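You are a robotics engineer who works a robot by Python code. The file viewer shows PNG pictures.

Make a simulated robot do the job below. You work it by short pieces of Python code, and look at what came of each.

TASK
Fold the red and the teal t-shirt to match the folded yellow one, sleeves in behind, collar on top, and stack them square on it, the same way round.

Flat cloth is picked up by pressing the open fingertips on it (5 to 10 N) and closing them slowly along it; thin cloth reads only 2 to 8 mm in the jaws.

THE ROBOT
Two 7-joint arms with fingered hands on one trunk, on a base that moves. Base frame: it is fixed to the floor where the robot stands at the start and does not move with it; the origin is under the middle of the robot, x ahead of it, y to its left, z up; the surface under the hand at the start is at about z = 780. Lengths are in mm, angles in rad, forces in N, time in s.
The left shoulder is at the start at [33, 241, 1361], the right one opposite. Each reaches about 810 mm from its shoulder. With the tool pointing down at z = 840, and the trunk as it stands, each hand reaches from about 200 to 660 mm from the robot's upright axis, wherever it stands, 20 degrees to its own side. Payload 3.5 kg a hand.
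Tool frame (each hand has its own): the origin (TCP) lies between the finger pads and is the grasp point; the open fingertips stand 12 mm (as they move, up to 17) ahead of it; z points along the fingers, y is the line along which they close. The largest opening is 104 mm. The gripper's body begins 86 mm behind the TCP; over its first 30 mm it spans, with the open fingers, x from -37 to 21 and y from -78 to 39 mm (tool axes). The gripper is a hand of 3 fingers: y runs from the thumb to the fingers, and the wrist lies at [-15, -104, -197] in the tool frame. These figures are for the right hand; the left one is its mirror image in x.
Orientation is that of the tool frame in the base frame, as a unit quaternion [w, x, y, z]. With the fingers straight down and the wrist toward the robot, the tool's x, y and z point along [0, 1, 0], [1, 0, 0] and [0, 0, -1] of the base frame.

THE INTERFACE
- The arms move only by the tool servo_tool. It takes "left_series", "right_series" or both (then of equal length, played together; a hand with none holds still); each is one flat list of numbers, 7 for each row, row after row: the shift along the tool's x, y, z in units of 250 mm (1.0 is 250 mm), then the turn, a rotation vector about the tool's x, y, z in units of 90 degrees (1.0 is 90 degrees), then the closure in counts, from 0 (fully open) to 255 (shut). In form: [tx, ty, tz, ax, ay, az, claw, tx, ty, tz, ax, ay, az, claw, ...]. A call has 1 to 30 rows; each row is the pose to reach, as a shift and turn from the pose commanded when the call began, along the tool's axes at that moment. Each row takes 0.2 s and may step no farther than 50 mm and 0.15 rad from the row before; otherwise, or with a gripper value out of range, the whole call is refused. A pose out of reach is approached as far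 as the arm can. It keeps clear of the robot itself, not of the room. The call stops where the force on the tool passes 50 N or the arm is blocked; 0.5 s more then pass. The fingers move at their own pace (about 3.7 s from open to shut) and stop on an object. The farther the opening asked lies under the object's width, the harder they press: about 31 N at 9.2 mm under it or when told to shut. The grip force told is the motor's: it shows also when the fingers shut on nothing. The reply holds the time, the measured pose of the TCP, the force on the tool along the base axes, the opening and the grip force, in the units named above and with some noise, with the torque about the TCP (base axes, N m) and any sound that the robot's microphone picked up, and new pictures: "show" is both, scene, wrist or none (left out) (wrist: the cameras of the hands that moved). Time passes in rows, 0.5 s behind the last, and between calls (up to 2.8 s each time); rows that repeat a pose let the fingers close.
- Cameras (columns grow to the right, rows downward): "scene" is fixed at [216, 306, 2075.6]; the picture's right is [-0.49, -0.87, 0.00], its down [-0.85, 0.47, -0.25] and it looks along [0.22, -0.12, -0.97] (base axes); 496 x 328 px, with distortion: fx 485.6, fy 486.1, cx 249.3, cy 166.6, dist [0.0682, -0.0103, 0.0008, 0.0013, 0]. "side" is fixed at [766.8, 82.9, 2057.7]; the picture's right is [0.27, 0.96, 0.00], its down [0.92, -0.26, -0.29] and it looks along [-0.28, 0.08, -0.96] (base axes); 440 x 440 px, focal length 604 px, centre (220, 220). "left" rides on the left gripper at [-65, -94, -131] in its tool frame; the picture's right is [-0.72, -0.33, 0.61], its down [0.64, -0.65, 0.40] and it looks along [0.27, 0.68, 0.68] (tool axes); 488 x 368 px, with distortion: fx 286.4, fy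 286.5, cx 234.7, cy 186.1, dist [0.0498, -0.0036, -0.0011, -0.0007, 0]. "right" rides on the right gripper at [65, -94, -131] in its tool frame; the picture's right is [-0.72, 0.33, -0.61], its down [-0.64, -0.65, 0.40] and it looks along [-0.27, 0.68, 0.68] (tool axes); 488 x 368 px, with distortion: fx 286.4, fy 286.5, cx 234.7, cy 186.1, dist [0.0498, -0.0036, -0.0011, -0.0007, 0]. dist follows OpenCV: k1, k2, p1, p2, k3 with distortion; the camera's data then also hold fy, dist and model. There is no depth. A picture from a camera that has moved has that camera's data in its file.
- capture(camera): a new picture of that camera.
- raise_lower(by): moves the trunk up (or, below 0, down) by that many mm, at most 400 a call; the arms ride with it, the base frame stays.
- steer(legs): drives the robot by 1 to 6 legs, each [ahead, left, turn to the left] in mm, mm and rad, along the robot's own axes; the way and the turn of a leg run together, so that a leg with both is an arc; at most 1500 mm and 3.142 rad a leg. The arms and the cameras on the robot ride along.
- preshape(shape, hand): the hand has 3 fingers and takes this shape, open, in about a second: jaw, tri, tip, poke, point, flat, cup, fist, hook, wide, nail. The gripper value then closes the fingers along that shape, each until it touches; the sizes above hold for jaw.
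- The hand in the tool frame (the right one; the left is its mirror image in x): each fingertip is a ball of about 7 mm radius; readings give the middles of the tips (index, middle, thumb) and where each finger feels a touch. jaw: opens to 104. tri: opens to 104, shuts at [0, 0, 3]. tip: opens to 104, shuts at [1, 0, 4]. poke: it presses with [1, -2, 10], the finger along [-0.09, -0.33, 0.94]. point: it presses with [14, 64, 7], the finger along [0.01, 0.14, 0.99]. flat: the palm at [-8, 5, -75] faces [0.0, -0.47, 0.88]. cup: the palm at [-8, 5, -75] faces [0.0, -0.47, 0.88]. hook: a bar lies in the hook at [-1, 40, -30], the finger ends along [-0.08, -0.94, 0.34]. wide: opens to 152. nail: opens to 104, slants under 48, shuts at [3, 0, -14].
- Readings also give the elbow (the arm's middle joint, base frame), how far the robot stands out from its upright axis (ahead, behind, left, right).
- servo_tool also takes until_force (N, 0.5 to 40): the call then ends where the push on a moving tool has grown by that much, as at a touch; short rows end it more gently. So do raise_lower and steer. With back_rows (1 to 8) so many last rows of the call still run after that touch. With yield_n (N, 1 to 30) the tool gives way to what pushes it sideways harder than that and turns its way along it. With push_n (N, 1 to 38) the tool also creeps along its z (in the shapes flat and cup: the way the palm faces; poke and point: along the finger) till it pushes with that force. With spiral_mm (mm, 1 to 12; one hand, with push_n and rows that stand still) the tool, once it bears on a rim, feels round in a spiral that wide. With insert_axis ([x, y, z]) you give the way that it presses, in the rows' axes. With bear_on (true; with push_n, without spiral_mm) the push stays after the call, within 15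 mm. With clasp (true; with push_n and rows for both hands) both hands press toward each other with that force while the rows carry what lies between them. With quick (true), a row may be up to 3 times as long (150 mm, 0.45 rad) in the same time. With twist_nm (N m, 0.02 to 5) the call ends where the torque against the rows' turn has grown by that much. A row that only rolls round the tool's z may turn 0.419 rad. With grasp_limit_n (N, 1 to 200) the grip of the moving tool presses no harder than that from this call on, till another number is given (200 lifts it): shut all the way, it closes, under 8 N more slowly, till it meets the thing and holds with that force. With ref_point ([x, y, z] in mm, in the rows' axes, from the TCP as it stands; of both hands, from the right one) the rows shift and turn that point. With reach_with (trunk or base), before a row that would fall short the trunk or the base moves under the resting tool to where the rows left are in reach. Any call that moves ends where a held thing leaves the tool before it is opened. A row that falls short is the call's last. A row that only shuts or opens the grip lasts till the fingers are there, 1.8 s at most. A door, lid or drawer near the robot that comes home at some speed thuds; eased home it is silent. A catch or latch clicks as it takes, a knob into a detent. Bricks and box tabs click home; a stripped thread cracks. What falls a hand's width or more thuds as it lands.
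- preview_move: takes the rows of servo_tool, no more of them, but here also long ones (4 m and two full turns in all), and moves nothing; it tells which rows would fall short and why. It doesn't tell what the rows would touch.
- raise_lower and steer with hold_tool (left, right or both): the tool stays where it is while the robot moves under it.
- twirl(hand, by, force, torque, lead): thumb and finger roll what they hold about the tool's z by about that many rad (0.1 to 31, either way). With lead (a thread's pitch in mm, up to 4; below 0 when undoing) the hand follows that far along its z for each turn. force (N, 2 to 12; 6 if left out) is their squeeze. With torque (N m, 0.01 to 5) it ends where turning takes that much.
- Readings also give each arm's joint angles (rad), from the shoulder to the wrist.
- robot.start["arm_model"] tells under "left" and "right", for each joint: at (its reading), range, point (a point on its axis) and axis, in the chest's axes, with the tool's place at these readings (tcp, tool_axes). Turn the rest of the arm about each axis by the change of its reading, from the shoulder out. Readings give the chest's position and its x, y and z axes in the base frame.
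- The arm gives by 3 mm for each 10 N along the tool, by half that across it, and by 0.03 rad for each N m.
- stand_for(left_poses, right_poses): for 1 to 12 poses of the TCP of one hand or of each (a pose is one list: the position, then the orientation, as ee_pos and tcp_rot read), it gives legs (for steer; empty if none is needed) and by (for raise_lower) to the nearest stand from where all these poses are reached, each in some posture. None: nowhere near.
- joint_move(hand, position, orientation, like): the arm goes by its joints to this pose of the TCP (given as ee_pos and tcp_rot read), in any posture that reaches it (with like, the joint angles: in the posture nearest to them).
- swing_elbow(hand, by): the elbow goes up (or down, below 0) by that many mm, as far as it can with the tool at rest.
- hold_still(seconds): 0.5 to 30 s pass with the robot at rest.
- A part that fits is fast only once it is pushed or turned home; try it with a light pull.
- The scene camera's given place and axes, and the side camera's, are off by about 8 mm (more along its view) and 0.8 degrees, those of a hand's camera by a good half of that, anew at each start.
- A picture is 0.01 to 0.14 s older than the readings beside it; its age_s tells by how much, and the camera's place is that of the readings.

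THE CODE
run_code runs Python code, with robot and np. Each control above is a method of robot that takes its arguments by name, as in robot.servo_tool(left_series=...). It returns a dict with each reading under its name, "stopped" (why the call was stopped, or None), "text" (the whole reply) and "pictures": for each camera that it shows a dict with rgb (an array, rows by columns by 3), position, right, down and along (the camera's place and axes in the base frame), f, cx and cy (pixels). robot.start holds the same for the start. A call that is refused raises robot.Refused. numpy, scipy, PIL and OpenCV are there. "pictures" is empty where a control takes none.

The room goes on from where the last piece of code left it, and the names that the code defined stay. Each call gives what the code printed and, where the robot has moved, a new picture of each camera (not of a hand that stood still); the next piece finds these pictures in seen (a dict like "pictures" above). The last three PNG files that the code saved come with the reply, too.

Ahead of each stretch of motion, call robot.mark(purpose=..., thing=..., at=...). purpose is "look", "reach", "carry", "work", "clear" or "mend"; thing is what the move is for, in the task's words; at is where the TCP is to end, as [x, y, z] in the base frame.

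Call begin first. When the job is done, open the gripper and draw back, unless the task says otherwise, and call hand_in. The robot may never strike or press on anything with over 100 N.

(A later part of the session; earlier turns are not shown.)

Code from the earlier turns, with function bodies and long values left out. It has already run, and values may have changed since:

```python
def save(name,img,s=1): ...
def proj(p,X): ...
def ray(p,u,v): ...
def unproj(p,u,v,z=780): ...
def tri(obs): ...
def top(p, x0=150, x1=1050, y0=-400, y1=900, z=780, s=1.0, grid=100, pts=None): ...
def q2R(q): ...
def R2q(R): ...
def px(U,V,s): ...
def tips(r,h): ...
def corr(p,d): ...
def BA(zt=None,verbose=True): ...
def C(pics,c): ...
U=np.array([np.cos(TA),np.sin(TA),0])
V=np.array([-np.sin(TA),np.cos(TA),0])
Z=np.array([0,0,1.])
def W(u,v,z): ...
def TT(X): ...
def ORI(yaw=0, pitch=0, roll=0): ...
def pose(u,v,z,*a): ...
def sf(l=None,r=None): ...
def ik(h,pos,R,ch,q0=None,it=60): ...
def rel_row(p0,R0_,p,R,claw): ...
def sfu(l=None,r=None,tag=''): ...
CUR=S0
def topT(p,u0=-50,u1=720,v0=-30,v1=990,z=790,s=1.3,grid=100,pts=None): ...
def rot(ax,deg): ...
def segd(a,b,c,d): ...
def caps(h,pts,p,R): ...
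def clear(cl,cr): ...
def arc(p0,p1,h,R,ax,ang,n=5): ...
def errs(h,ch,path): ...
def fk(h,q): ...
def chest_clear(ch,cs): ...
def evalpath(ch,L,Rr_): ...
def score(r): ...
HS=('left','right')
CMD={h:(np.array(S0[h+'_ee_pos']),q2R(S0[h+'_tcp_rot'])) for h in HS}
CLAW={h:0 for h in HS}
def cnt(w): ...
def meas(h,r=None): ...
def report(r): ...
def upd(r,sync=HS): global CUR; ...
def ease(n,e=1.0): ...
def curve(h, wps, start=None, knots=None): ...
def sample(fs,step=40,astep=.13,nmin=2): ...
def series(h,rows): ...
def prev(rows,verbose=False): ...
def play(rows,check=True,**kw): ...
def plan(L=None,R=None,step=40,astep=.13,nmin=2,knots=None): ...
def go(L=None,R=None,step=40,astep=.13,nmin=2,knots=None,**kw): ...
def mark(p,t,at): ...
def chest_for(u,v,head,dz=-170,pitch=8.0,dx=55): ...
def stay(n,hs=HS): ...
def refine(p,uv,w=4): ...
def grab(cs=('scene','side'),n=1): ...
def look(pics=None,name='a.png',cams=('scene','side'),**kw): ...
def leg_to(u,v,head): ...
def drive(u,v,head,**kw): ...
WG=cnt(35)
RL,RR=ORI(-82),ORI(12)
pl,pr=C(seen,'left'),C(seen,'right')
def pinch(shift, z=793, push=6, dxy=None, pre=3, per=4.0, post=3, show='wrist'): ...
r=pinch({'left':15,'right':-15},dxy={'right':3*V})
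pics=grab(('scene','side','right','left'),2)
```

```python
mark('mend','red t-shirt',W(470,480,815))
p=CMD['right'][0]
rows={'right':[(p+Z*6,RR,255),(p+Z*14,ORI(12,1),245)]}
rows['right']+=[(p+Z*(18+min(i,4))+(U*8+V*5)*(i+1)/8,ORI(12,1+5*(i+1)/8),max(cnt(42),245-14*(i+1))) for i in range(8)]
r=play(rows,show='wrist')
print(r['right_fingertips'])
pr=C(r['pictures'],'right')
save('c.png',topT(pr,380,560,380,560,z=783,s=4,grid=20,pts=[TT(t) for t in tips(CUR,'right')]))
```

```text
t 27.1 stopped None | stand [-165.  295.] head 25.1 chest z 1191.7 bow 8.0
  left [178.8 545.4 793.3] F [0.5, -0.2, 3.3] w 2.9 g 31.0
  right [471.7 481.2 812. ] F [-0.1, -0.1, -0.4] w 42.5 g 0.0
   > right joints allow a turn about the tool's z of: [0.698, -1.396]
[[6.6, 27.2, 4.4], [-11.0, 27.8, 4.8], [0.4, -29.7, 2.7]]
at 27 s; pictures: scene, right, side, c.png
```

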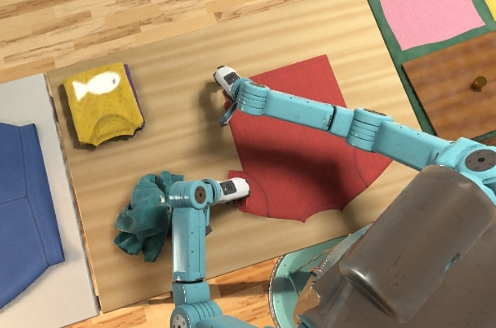

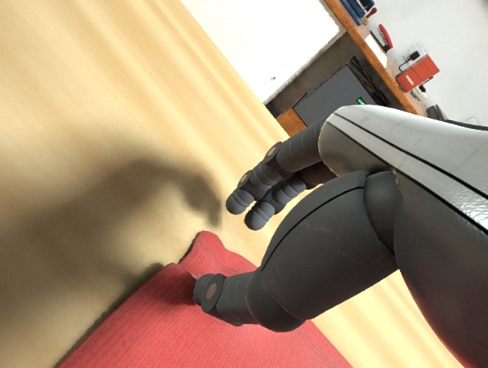

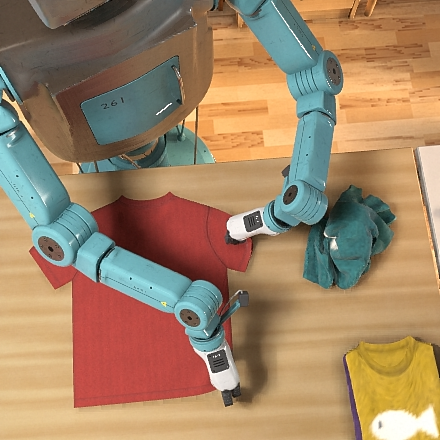

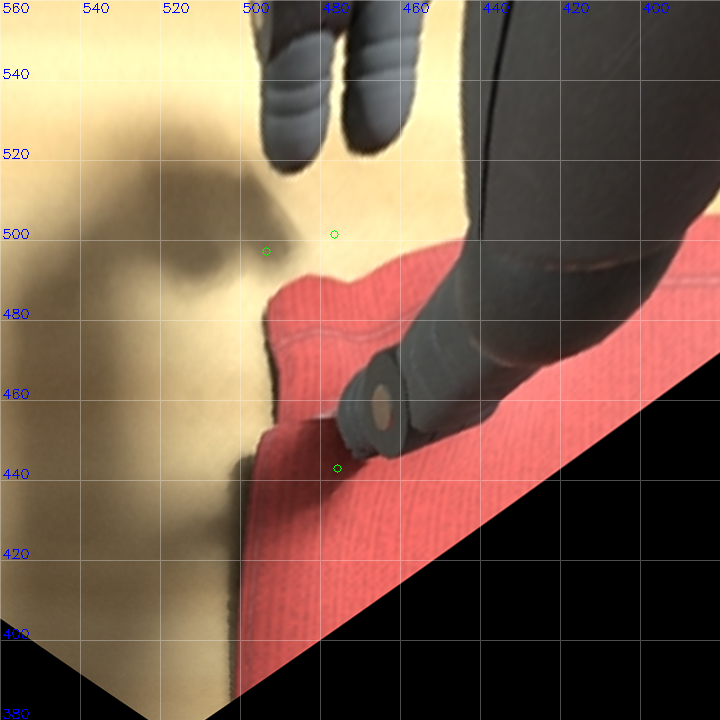

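```python
mark('mend','red t-shirt',W(452,482,793))
r=go(R=[(W(455,482,806),),(W(453,482,794),)],step=9)
r=pinch({'right':-4},z=CMD['right'][0][2],push=7,pre=2)
print(r['right_fingertips'])
save('a.png',r['pictures']['right']['rgb'][120:340,130:350],4)
```

```text
t 28.5 stopped None | stand [-165.  295.] head 25.1 chest z 1191.8 bow 8.0
  left [178.6 545.3 793.3] F [1.0, -0.7, 2.9] w 2.9 g 31.0
  right [452.9 482.1 795.8] F [0.1, 0.2, 5.6] w 42.5 g 0.1
   > right joints allow a turn about the tool's z of: [0.698, -1.571]
t 34.1 stopped None | stand [-165.  295.] head 25.1 chest z 1191.7 bow 8.0
  left [178.4 545.3 793.4] F [0.6, -0.2, 2.7] w 2.9 g 30.8
  right [450.2 481.3 790.6] F [-0.2, -0.4, 7.2] w 5.0 g 31.6
   > left_mean force: [0.41, -0.04, 2.96]
   > right_mean force: [0.0, -0.02, 6.94]
   > right joints allow a turn about the tool's z of: [0.698, -1.571]
[[7.5, 6.9, 1.7], [-10.5, 7.5, 1.6], [1.4, 2.9, -1.7]]
at 34 s; pictures: scene, right, side, a.png
```

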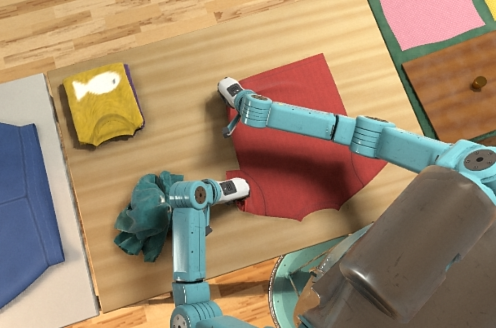

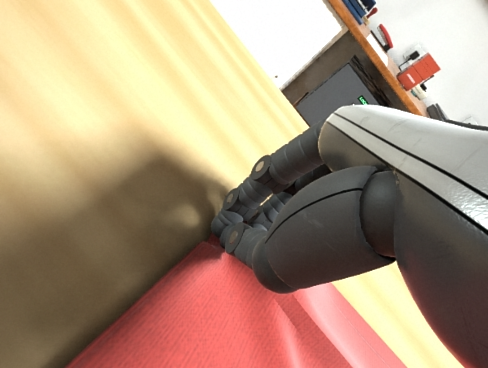

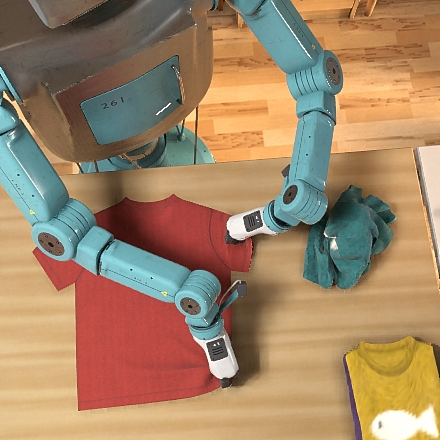

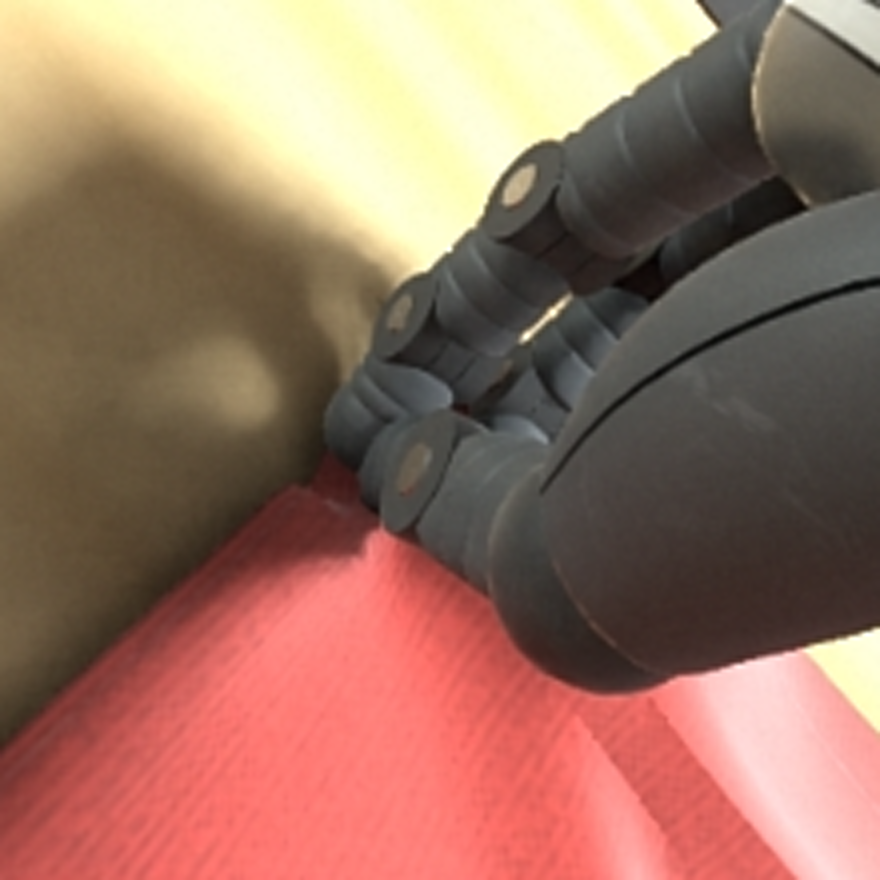

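```python
pics=look(u0=0,u1=600,v0=0,v1=660,s=1.4,grid=50)
print(CUR['left_fingertips'],CUR['right_fingertips'])
```

```text
[[-7.7, 8.6, 4.1], [10.6, 4.6, 1.7], [-2.4, -4.2, 1.6]] [[7.5, 6.9, 1.7], [-10.5, 7.5, 1.6], [1.4, 2.9, -1.7]]
at 34 s; pictures: a.png
```

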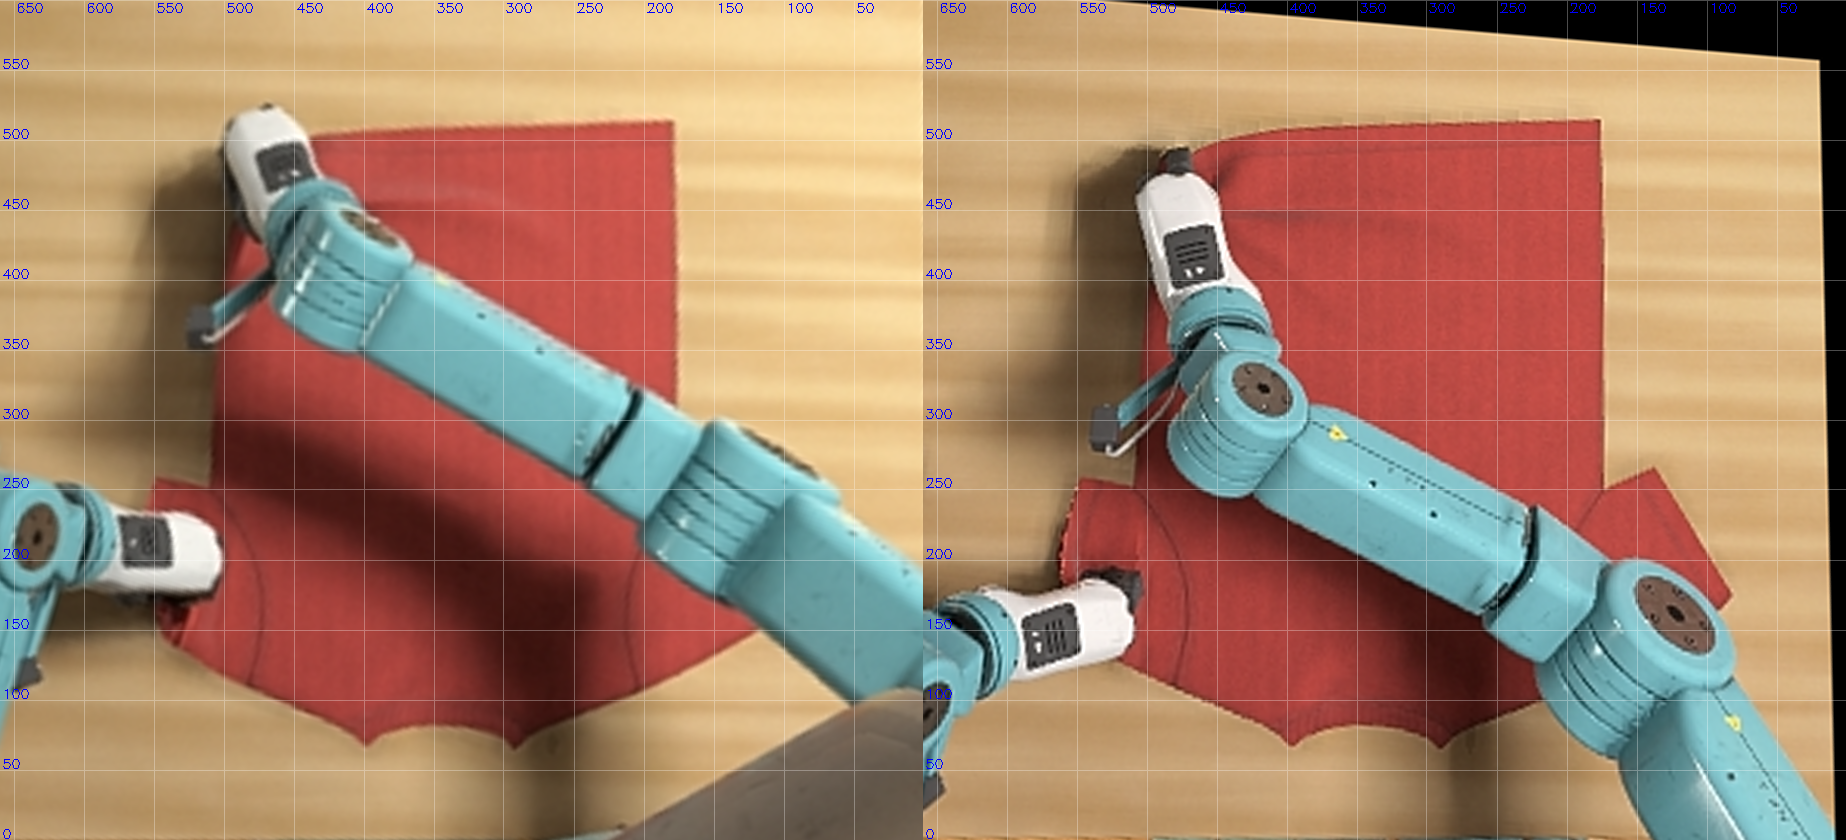

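```python
def arcrows(h,end,H,dR,t0,t1,n,start=None,ax=None):
    p0,R0_=start or CMD[h]; out=[]
    for s in ease(n):
        t=t0+(t1-t0)*s
        out.append((p0+(end-p0)*(1-np.cos(np.pi*t))/2+Z*H*np.sin(np.pi*t),rot(U if ax is None else ax,dR*t)@R0_,255))
    return out
A0={h:CMD[h] for h in HS}
eL,eR=W(180,310,800),W(456,372,800)
mark('work','red t-shirt',eL)
rows={'left':arcrows('left',eL,108,15,0,.86,16),'right':arcrows('right',eR,56,35,0,.86,16)}
r=play(rows,show='wrist')
print(r['left_fingertips'],r['right_fingertips'])
pics=look(u0=0,u1=600,v0=0,v1=660,s=1.4,grid=50)
```

```text
t 37.8 stopped None | stand [-165.  295.] head 25.1 chest z 1191.8 bow 8.0
  left [180.  321.1 844.5] F [0.2, -0.2, 0.0] w 2.5 g 31.4
  right [455.1 376.3 820.7] F [0.0, -0.7, 0.4] w 2.5 g 31.0
   > left joints allow a turn about the tool's z of: [1.047, -1.396]
   > right joints allow a turn about the tool's z of: [1.396, -0.698]
[[-8.1, 9.0, 4.3], [10.6, 4.6, 1.7], [-2.4, -4.2, 1.6]] [[6.1, 7.6, 3.0], [-9.5, 8.8, 3.0], [0.0, 4.0, -1.9]]
at 38 s; pictures: scene, right, left, side, a.png
```

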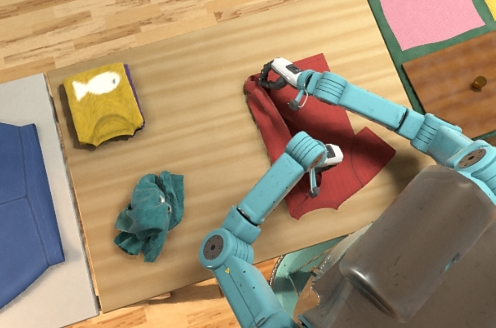

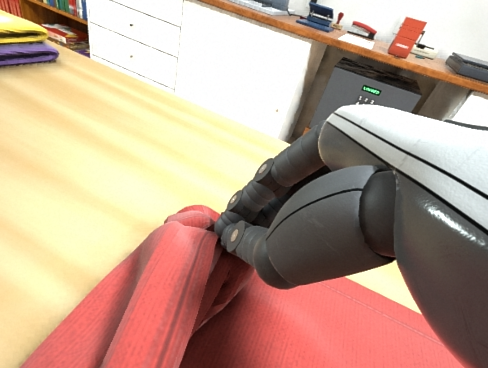

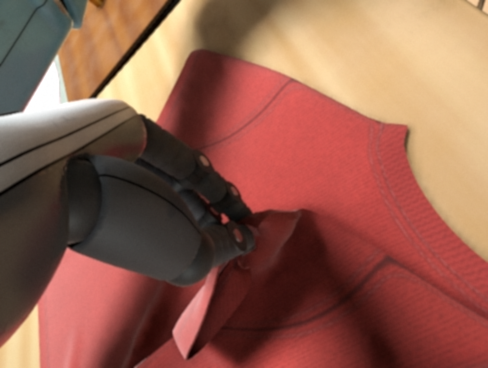

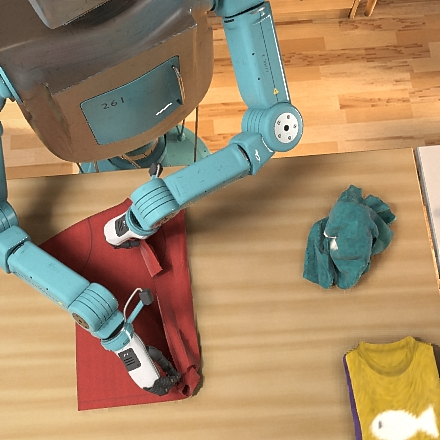

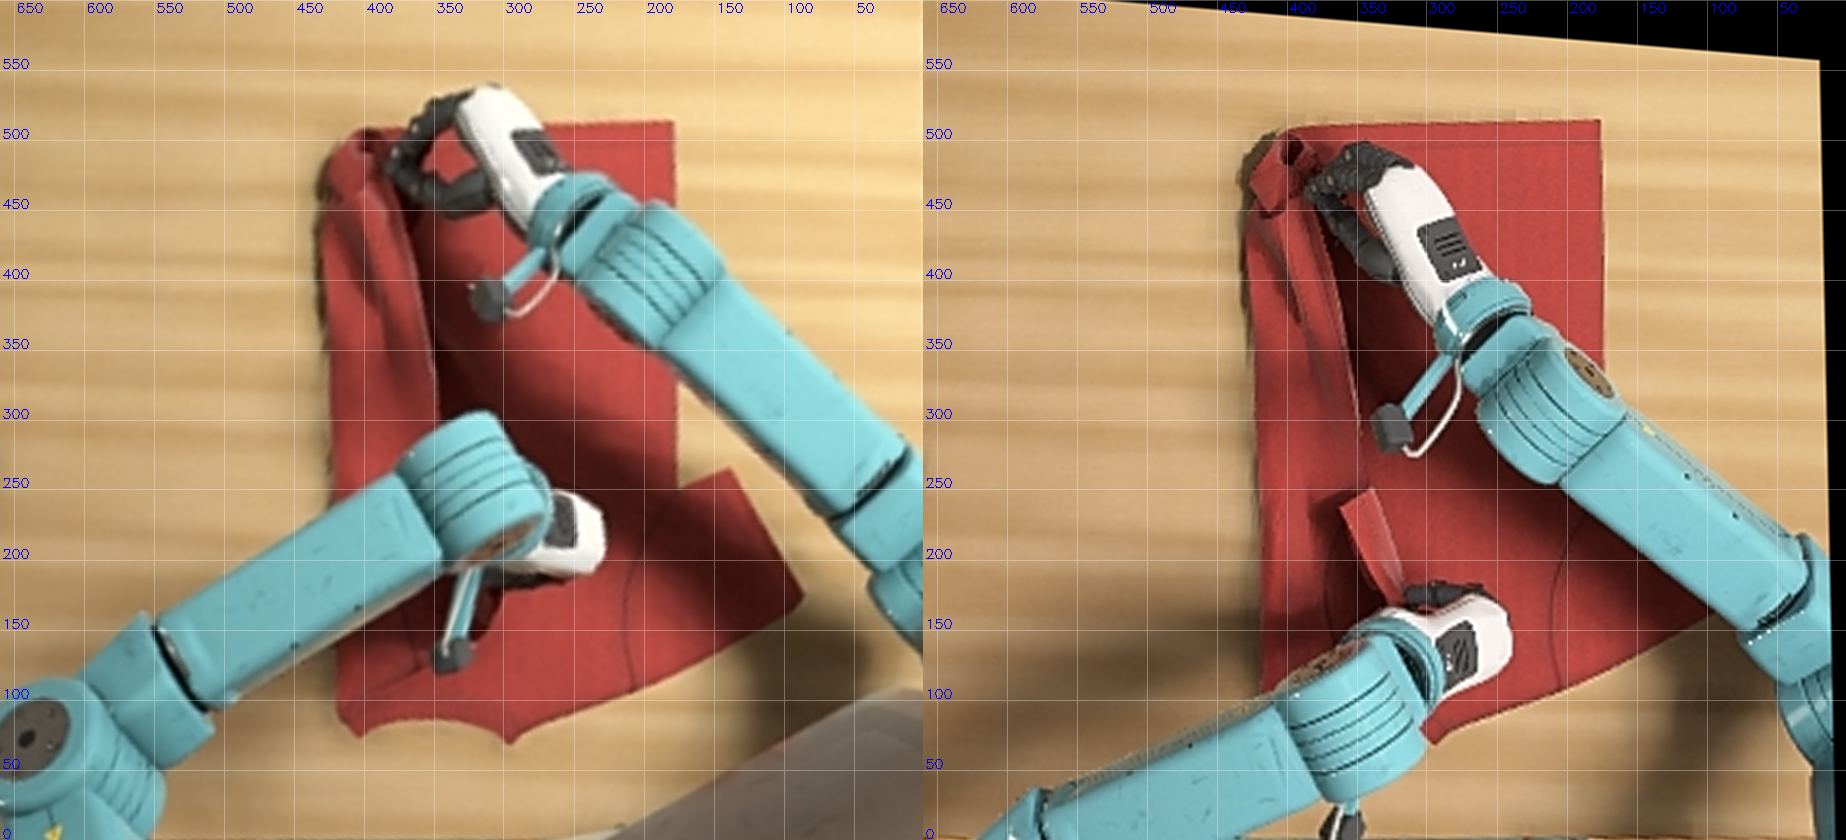

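```python
RLe,RRe=rot(U,15)@A0['left'][1],rot(U,35)@A0['right'][1]
mark('work','red t-shirt',W(180,322,802))
r=go([(W(180,322,802),RLe)],[(W(460,368,802),RRe)],step=12)
mark('clear','red t-shirt',W(180,290,850))
rows={}
for h,d in(('left',-22*V+2*Z),('right',-10*V+8*U+2*Z)):
    p,R=CMD[h]; rows[h]=[(p+d*max(0,i-1)/5,R,255-(255-WG)*(i+1)/7) for i in range(7)]
up=sample({'left':curve('left',[(W(180,292,830),),(W(195,330,880),ORI(-82))],start=rows['left'][-1]),'right':curve('right',[(W(465,345,825),),(W(440,290,880),ORI(12,6))],start=rows['right'][-1])},step=25)
r=play({h:rows[h]+up[h] for h in HS},show='wrist')
pics=look(u0=0,u1=600,v0=0,v1=660,s=1.4,grid=50)
```

```text
t 39.5 stopped None | stand [-165.  295.] head 25.1 chest z 1191.5 bow 8.0
  left [180.6 321.7 801.4] F [0.9, -0.7, 1.9] w 2.5 g 31.4
  right [459.4 367.2 799.9] F [-0.1, -0.7, 0.8] w 2.5 g 30.9
   > left joints allow a turn about the tool's z of: [1.047, -1.571]
   > right joints allow a turn about the tool's z of: [2.618, -0.524]
t 43.3 stopped None | stand [-165.  295.] head 25.1 chest z 1192.3 bow 8.0
  left [195.6 330.4 879.1] F [-0.8, -0.3, 0.0] w 34.2 g 0.1
  right [439.1 289.9 878.7] F [-0.1, 0.4, -0.2] w 36.0 g 0.1
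   > left joints allow a turn about the tool's z of: [1.222, -2.443]
   > right joints allow a turn about the tool's z of: [0.873, -3.665]
at 43 s; pictures: scene, right, left, side, a.png
```

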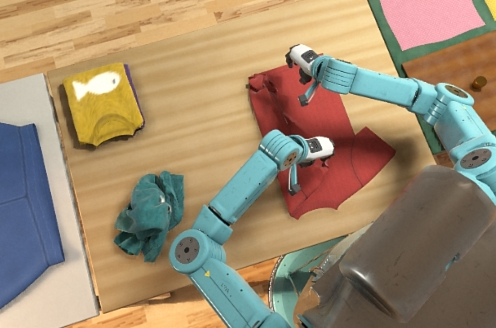

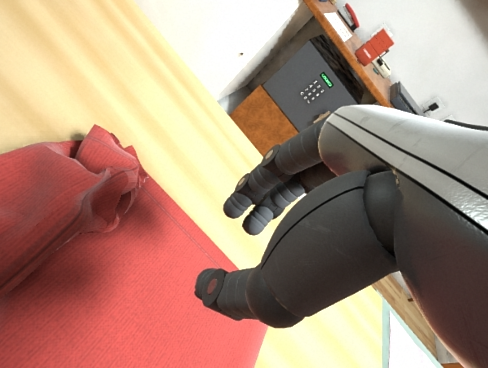

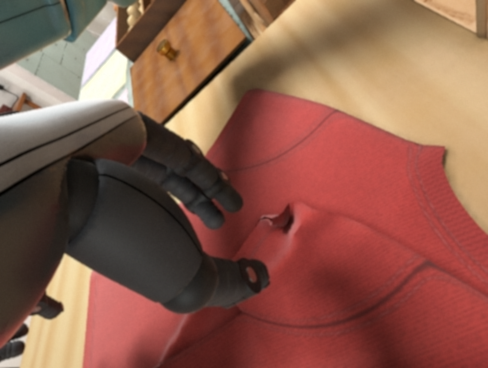

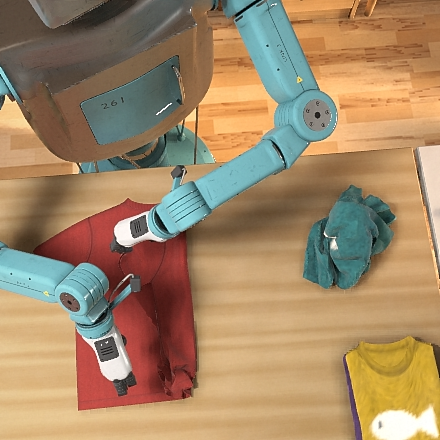

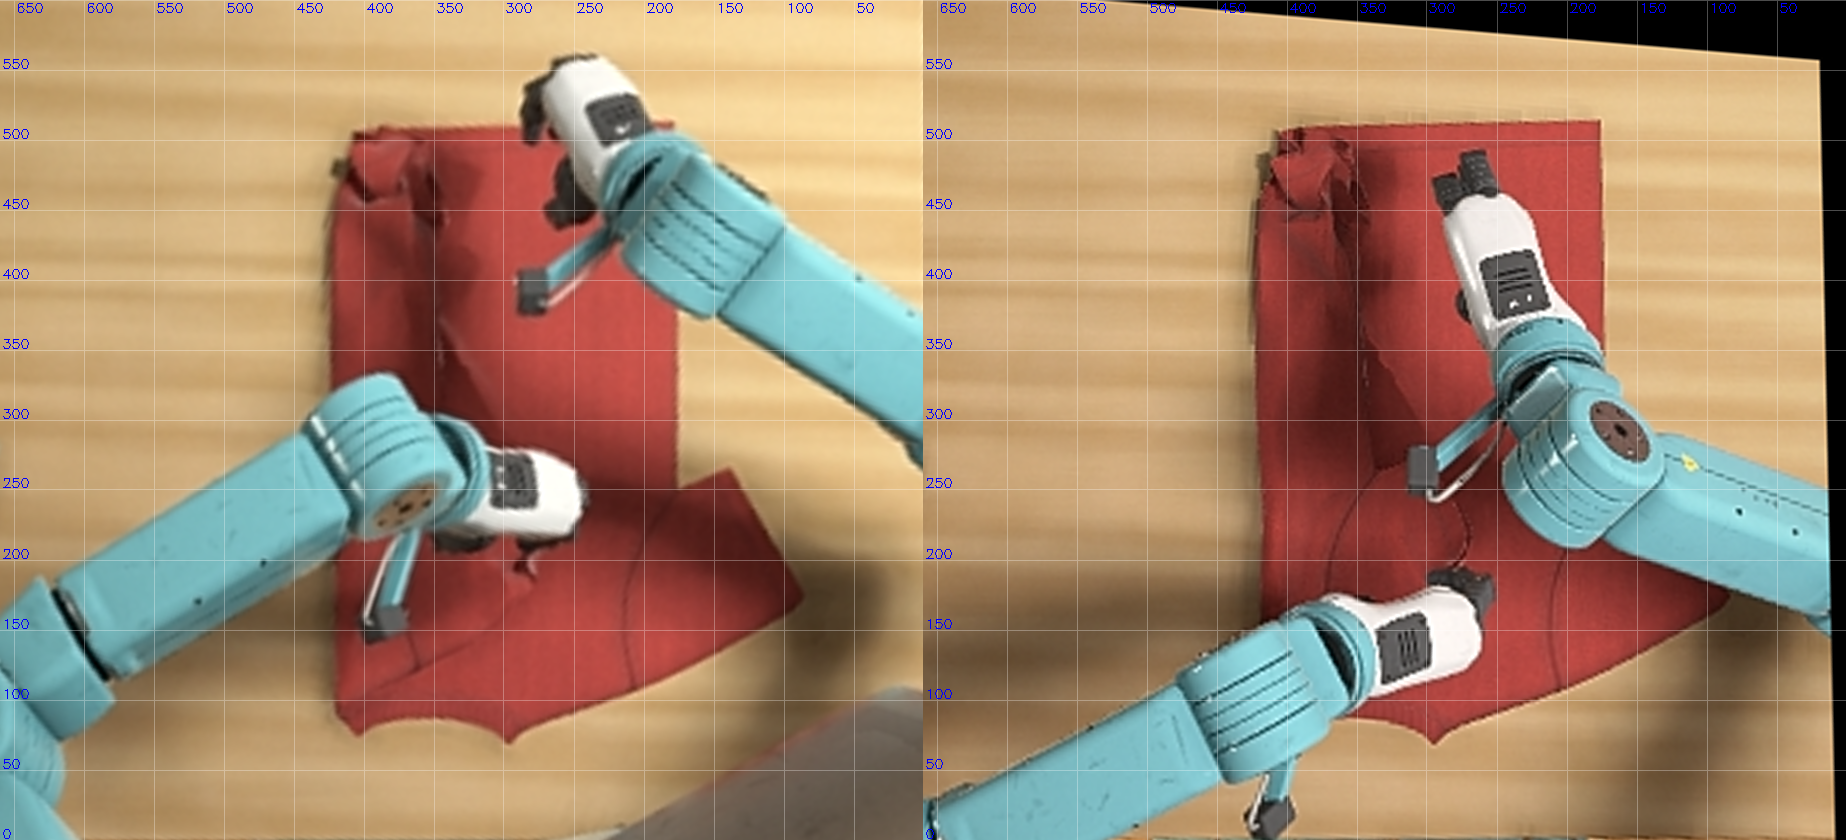

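```python
pics=grab(('scene','side','right','left'),4)
save('a.png',np.hstack([topT(C(pics,c),380,540,310,460,z=790,s=4,grid=20) for c in('scene','side','right')]))
save('b.png',pics['right']['rgb'][100:300,0:220],5)
save('c.png',pics['left']['rgb'][130:368,160:488],4)
```

```text
at 43 s; pictures: a.png, b.png, c.png
```

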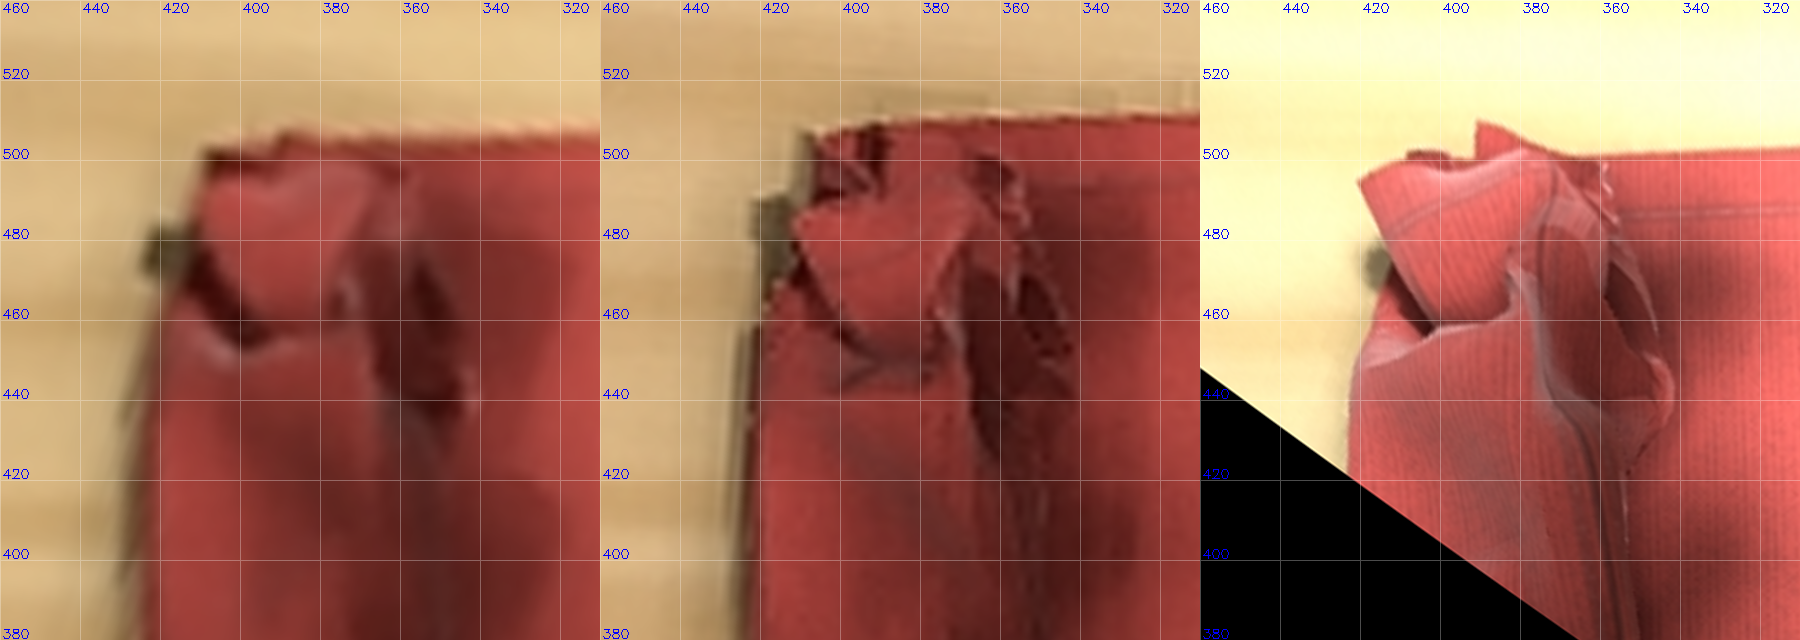

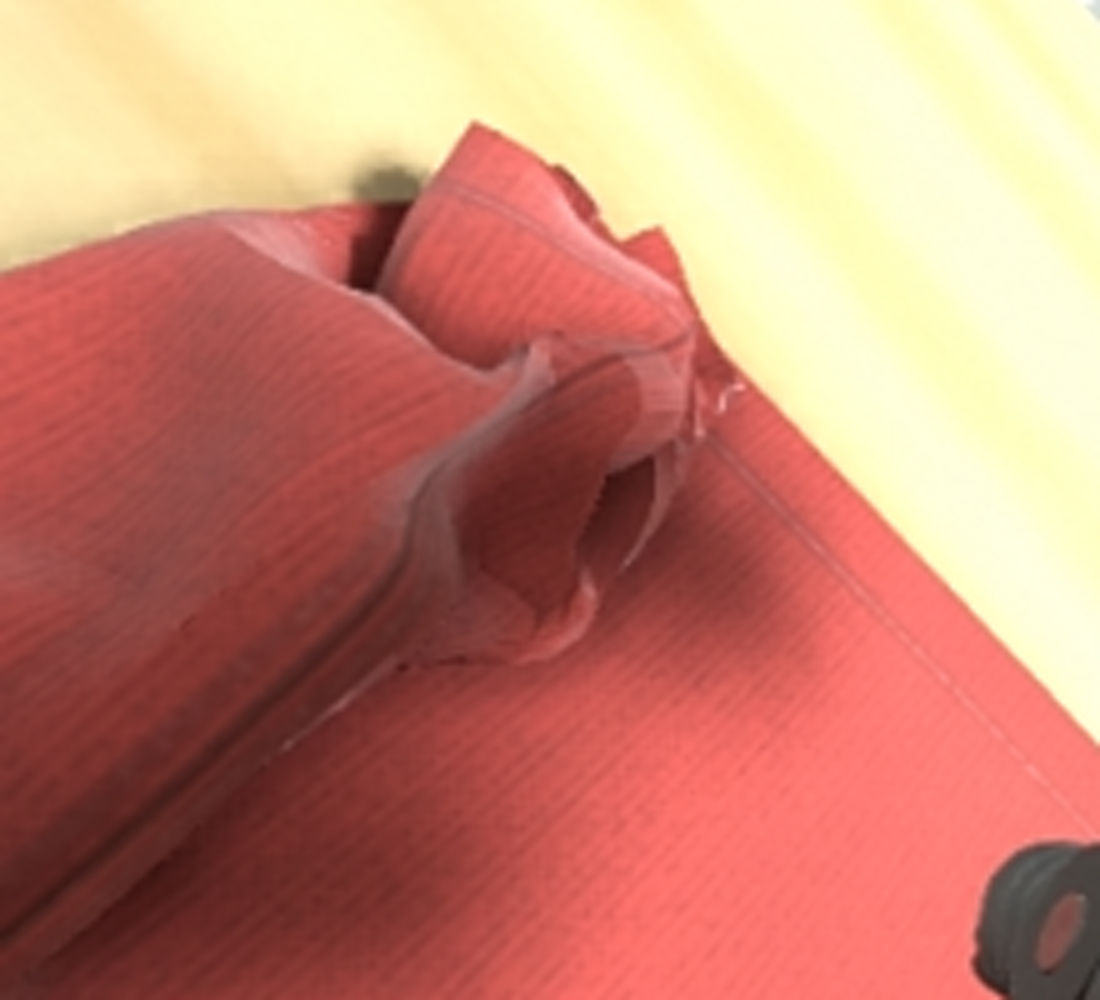

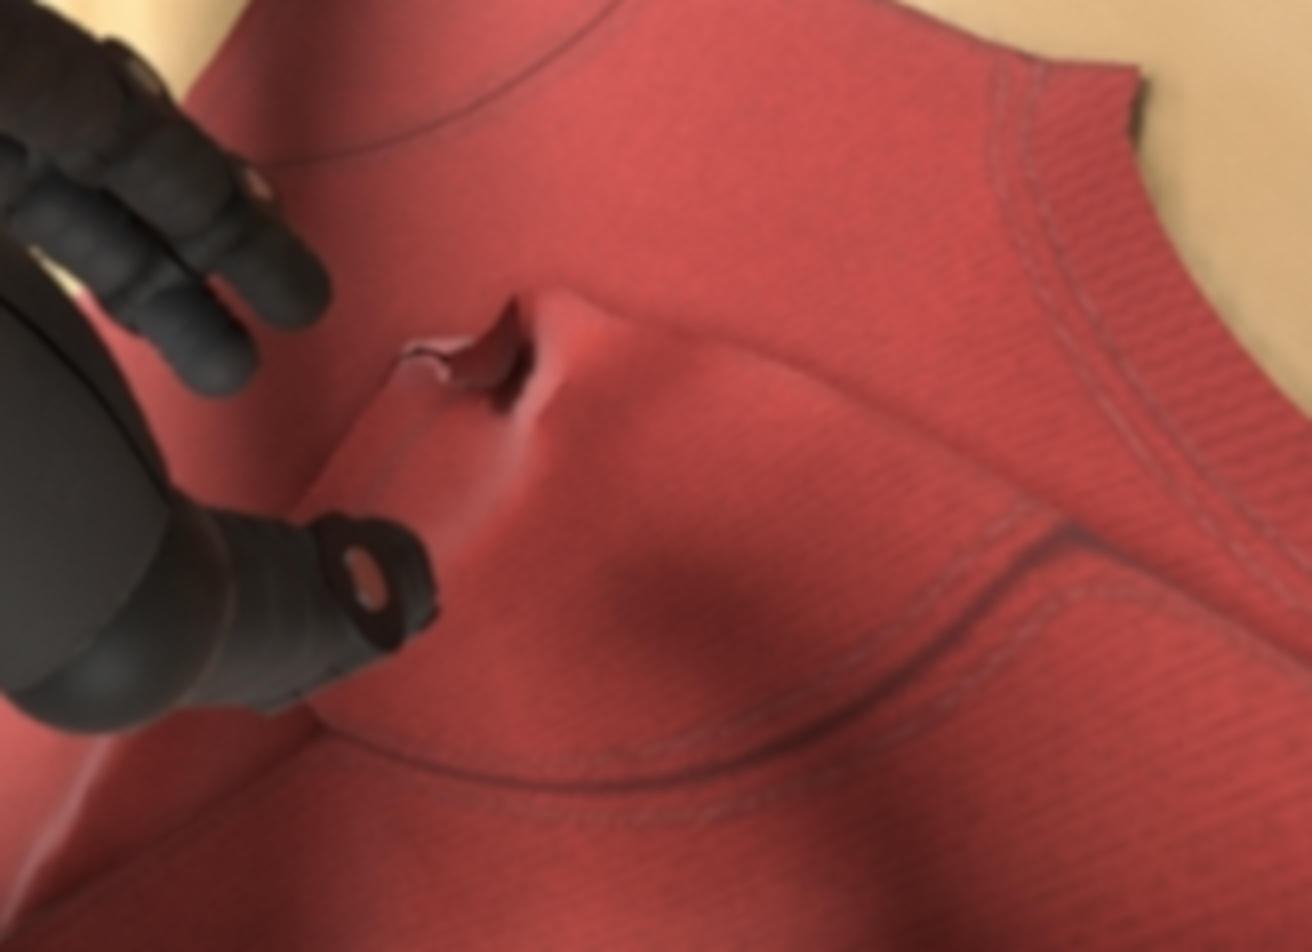

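```python
def mp(p,u,v,z): return (p,*proj(p,W(u,v,z)))
sc,sd,pr=C(pics,'scene'),C(pics,'side'),C(pics,'right')
for nm,obs in(('dart tip',[(pr,94.6,124),mp(sc,496,410,790),mp(sd,485,412,790)]),('seam end',[(pr,137.5,165.5),mp(sc,497,367,790),mp(sd,490,367,790)]),('bump',[(pr,107.5,168.5),mp(sc,468,373,790),mp(sd,461,374,790)]),('tip2',[(pr,131.5,145.3),mp(sc,508,389,790),mp(sd,508,388,790)])):
    X,e=tri(obs); print(nm,TT(X).round(),e)
# the stack seen from the right hand's camera earlier
print(TT(tri([(sc,*px(290,437,3)),(sd,*px(1229,1008,3))])[0]).round(),TT(tri([(sc,*px(399,407,3)),(sd,*px(1084,1025,3))])[0]).round(),TT(tri([(sc,*px(347,243,3)),(sd,*px(1140,1274,3))])[0]).round())
save('a.png',np.hstack([topT(c,400,690,690,950,z=812,s=3,grid=20) for c in(sc,sd)]))
```

```text
dart tip [486. 413. 805.] [array([ 4.5, -0.6]), array([0. , 1.2]), array([0.3, 0.3])]
seam end [491. 369. 801.] [array([1.9, 0. ]), array([0.2, 0.5]), array([0.5, 0.1])]
bump [461. 376. 808.] [array([2.1, 1.3]), array([-0.2, -0.1]), array([ 0.5, -0.4])]
tip2 [508. 389. 792.] [array([0.5, 0.6]), array([ 0. , -0.2]), array([ 0.4, -0.2])]
[425. 862. 810.] [427. 764. 800.] [589. 770. 818.]
at 43 s; pictures: a.png
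```

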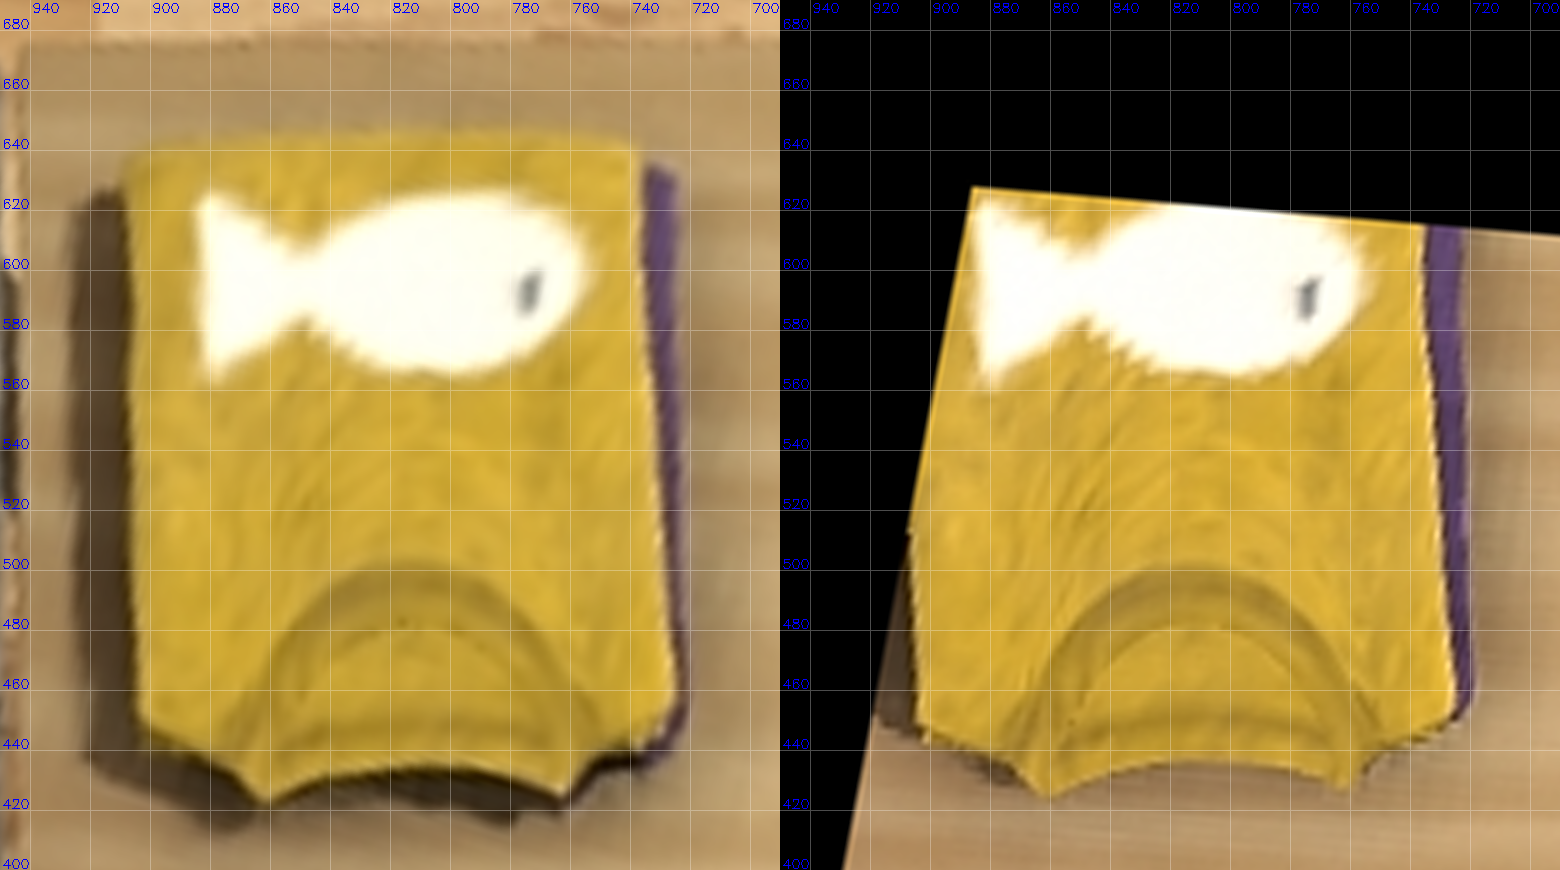

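```python
mark('mend','red t-shirt',W(486,367,799))
Rm=ORI(85,3)
rows=plan(R=[(W(480,355,850),ORI(70,3)),(W(486,367,825),Rm,cnt(26)),(W(486,367,799),Rm)],astep=.145)
r=play(rows,show='wrist'); a=r['pictures']['right']['rgb']
p,R=CMD['right']; c=CLAW['right']
r=play({'right':[(p,R,c+(255-c)*min(1,(i+1)/5)) for i in range(7)]},check=False,show='wrist')
print(r['right_fingertips'])
save('a.png',np.hstack([a[120:340,110:350],r['pictures']['right']['rgb'][120:340,110:350]]),4)
```

```text
t 46.1 stopped None | stand [-165.  295.] head 25.1 chest z 1192.4 bow 8.0
  left [195.6 330.3 879.1] F [-1.3, -0.6, -0.6] w 34.2 g 0.1
  right [484.8 366.4 796.9] F [0.0, -0.3, 1.0] w 24.5 g 0.2
   > right joints allow a turn about the tool's z of: [2.618, -0.175]
t 48.2 stopped None | stand [-165.  295.] head 25.1 chest z 1192.3 bow 8.0
  left [195.6 330.4 879. ] F [-1.1, -0.7, -0.2] w 34.2 g 0.1
  right [484.9 366.2 796.8] F [0.4, 0.3, 0.9] w 5.4 g 31.0
   > left_mean force: [-0.95, -0.47, -0.23]
   > right_mean force: [0.22, 0.02, 0.53]
   > right joints allow a turn about the tool's z of: [2.618, -0.175]
[[7.6, 9.8, 2.9], [-10.5, 7.2, 1.7], [0.7, -2.5, -0.3]]
at 48 s; pictures: scene, right, side, a.png
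```

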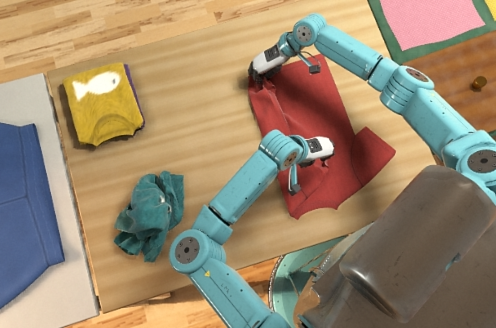

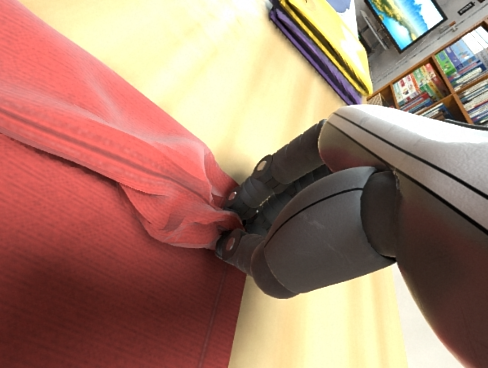

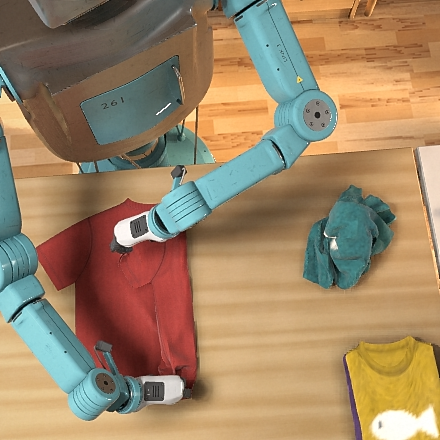

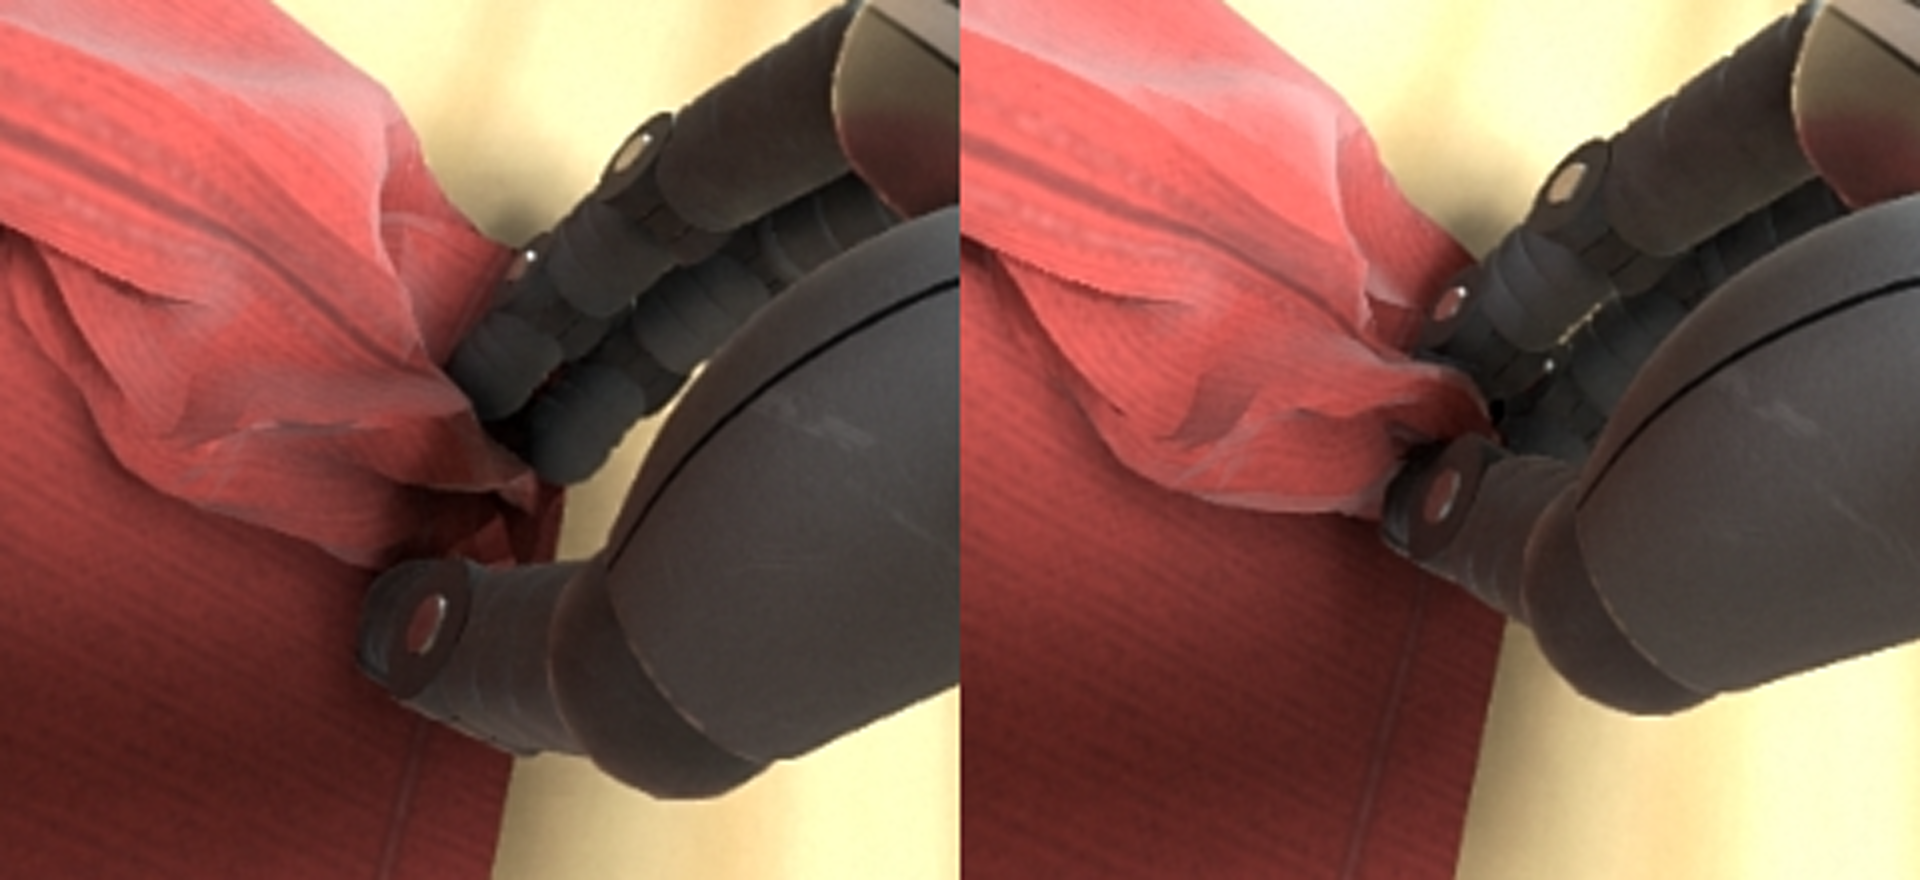

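```python
def resync():
    for h in HS:
        if np.linalg.norm(CUR[h+'_wrist_force'])<2.5: CMD[h]=(meas(h)[0],CMD[h][1])
resync()
mark('mend','red t-shirt',W(503,345,802))
r=go(R=[(W(497,368,822),rot(U,10)@Rm),(W(506,345,804),rot(U,30)@Rm)],step=12,show='wrist')
pics=grab(('scene','side','right'),2)
save('a.png',np.hstack([topT(C(pics,c),340,560,280,460,z=790,s=3.5,grid=20) for c in('scene','side','right')]))
```

```text
t 50.4 stopped None | stand [-165.  295.] head 25.1 chest z 1191.9 bow 8.0
  left [195.6 330.4 878.9] F [-0.8, -0.4, -0.3] w 34.2 g 0.1
  right [505.  345.8 805.1] F [0.6, -0.9, 0.5] w 2.9 g 31.4
   > right joints allow a turn about the tool's z of: [0.0, 0.0]
at 51 s; pictures: scene, right, side, a.png
```

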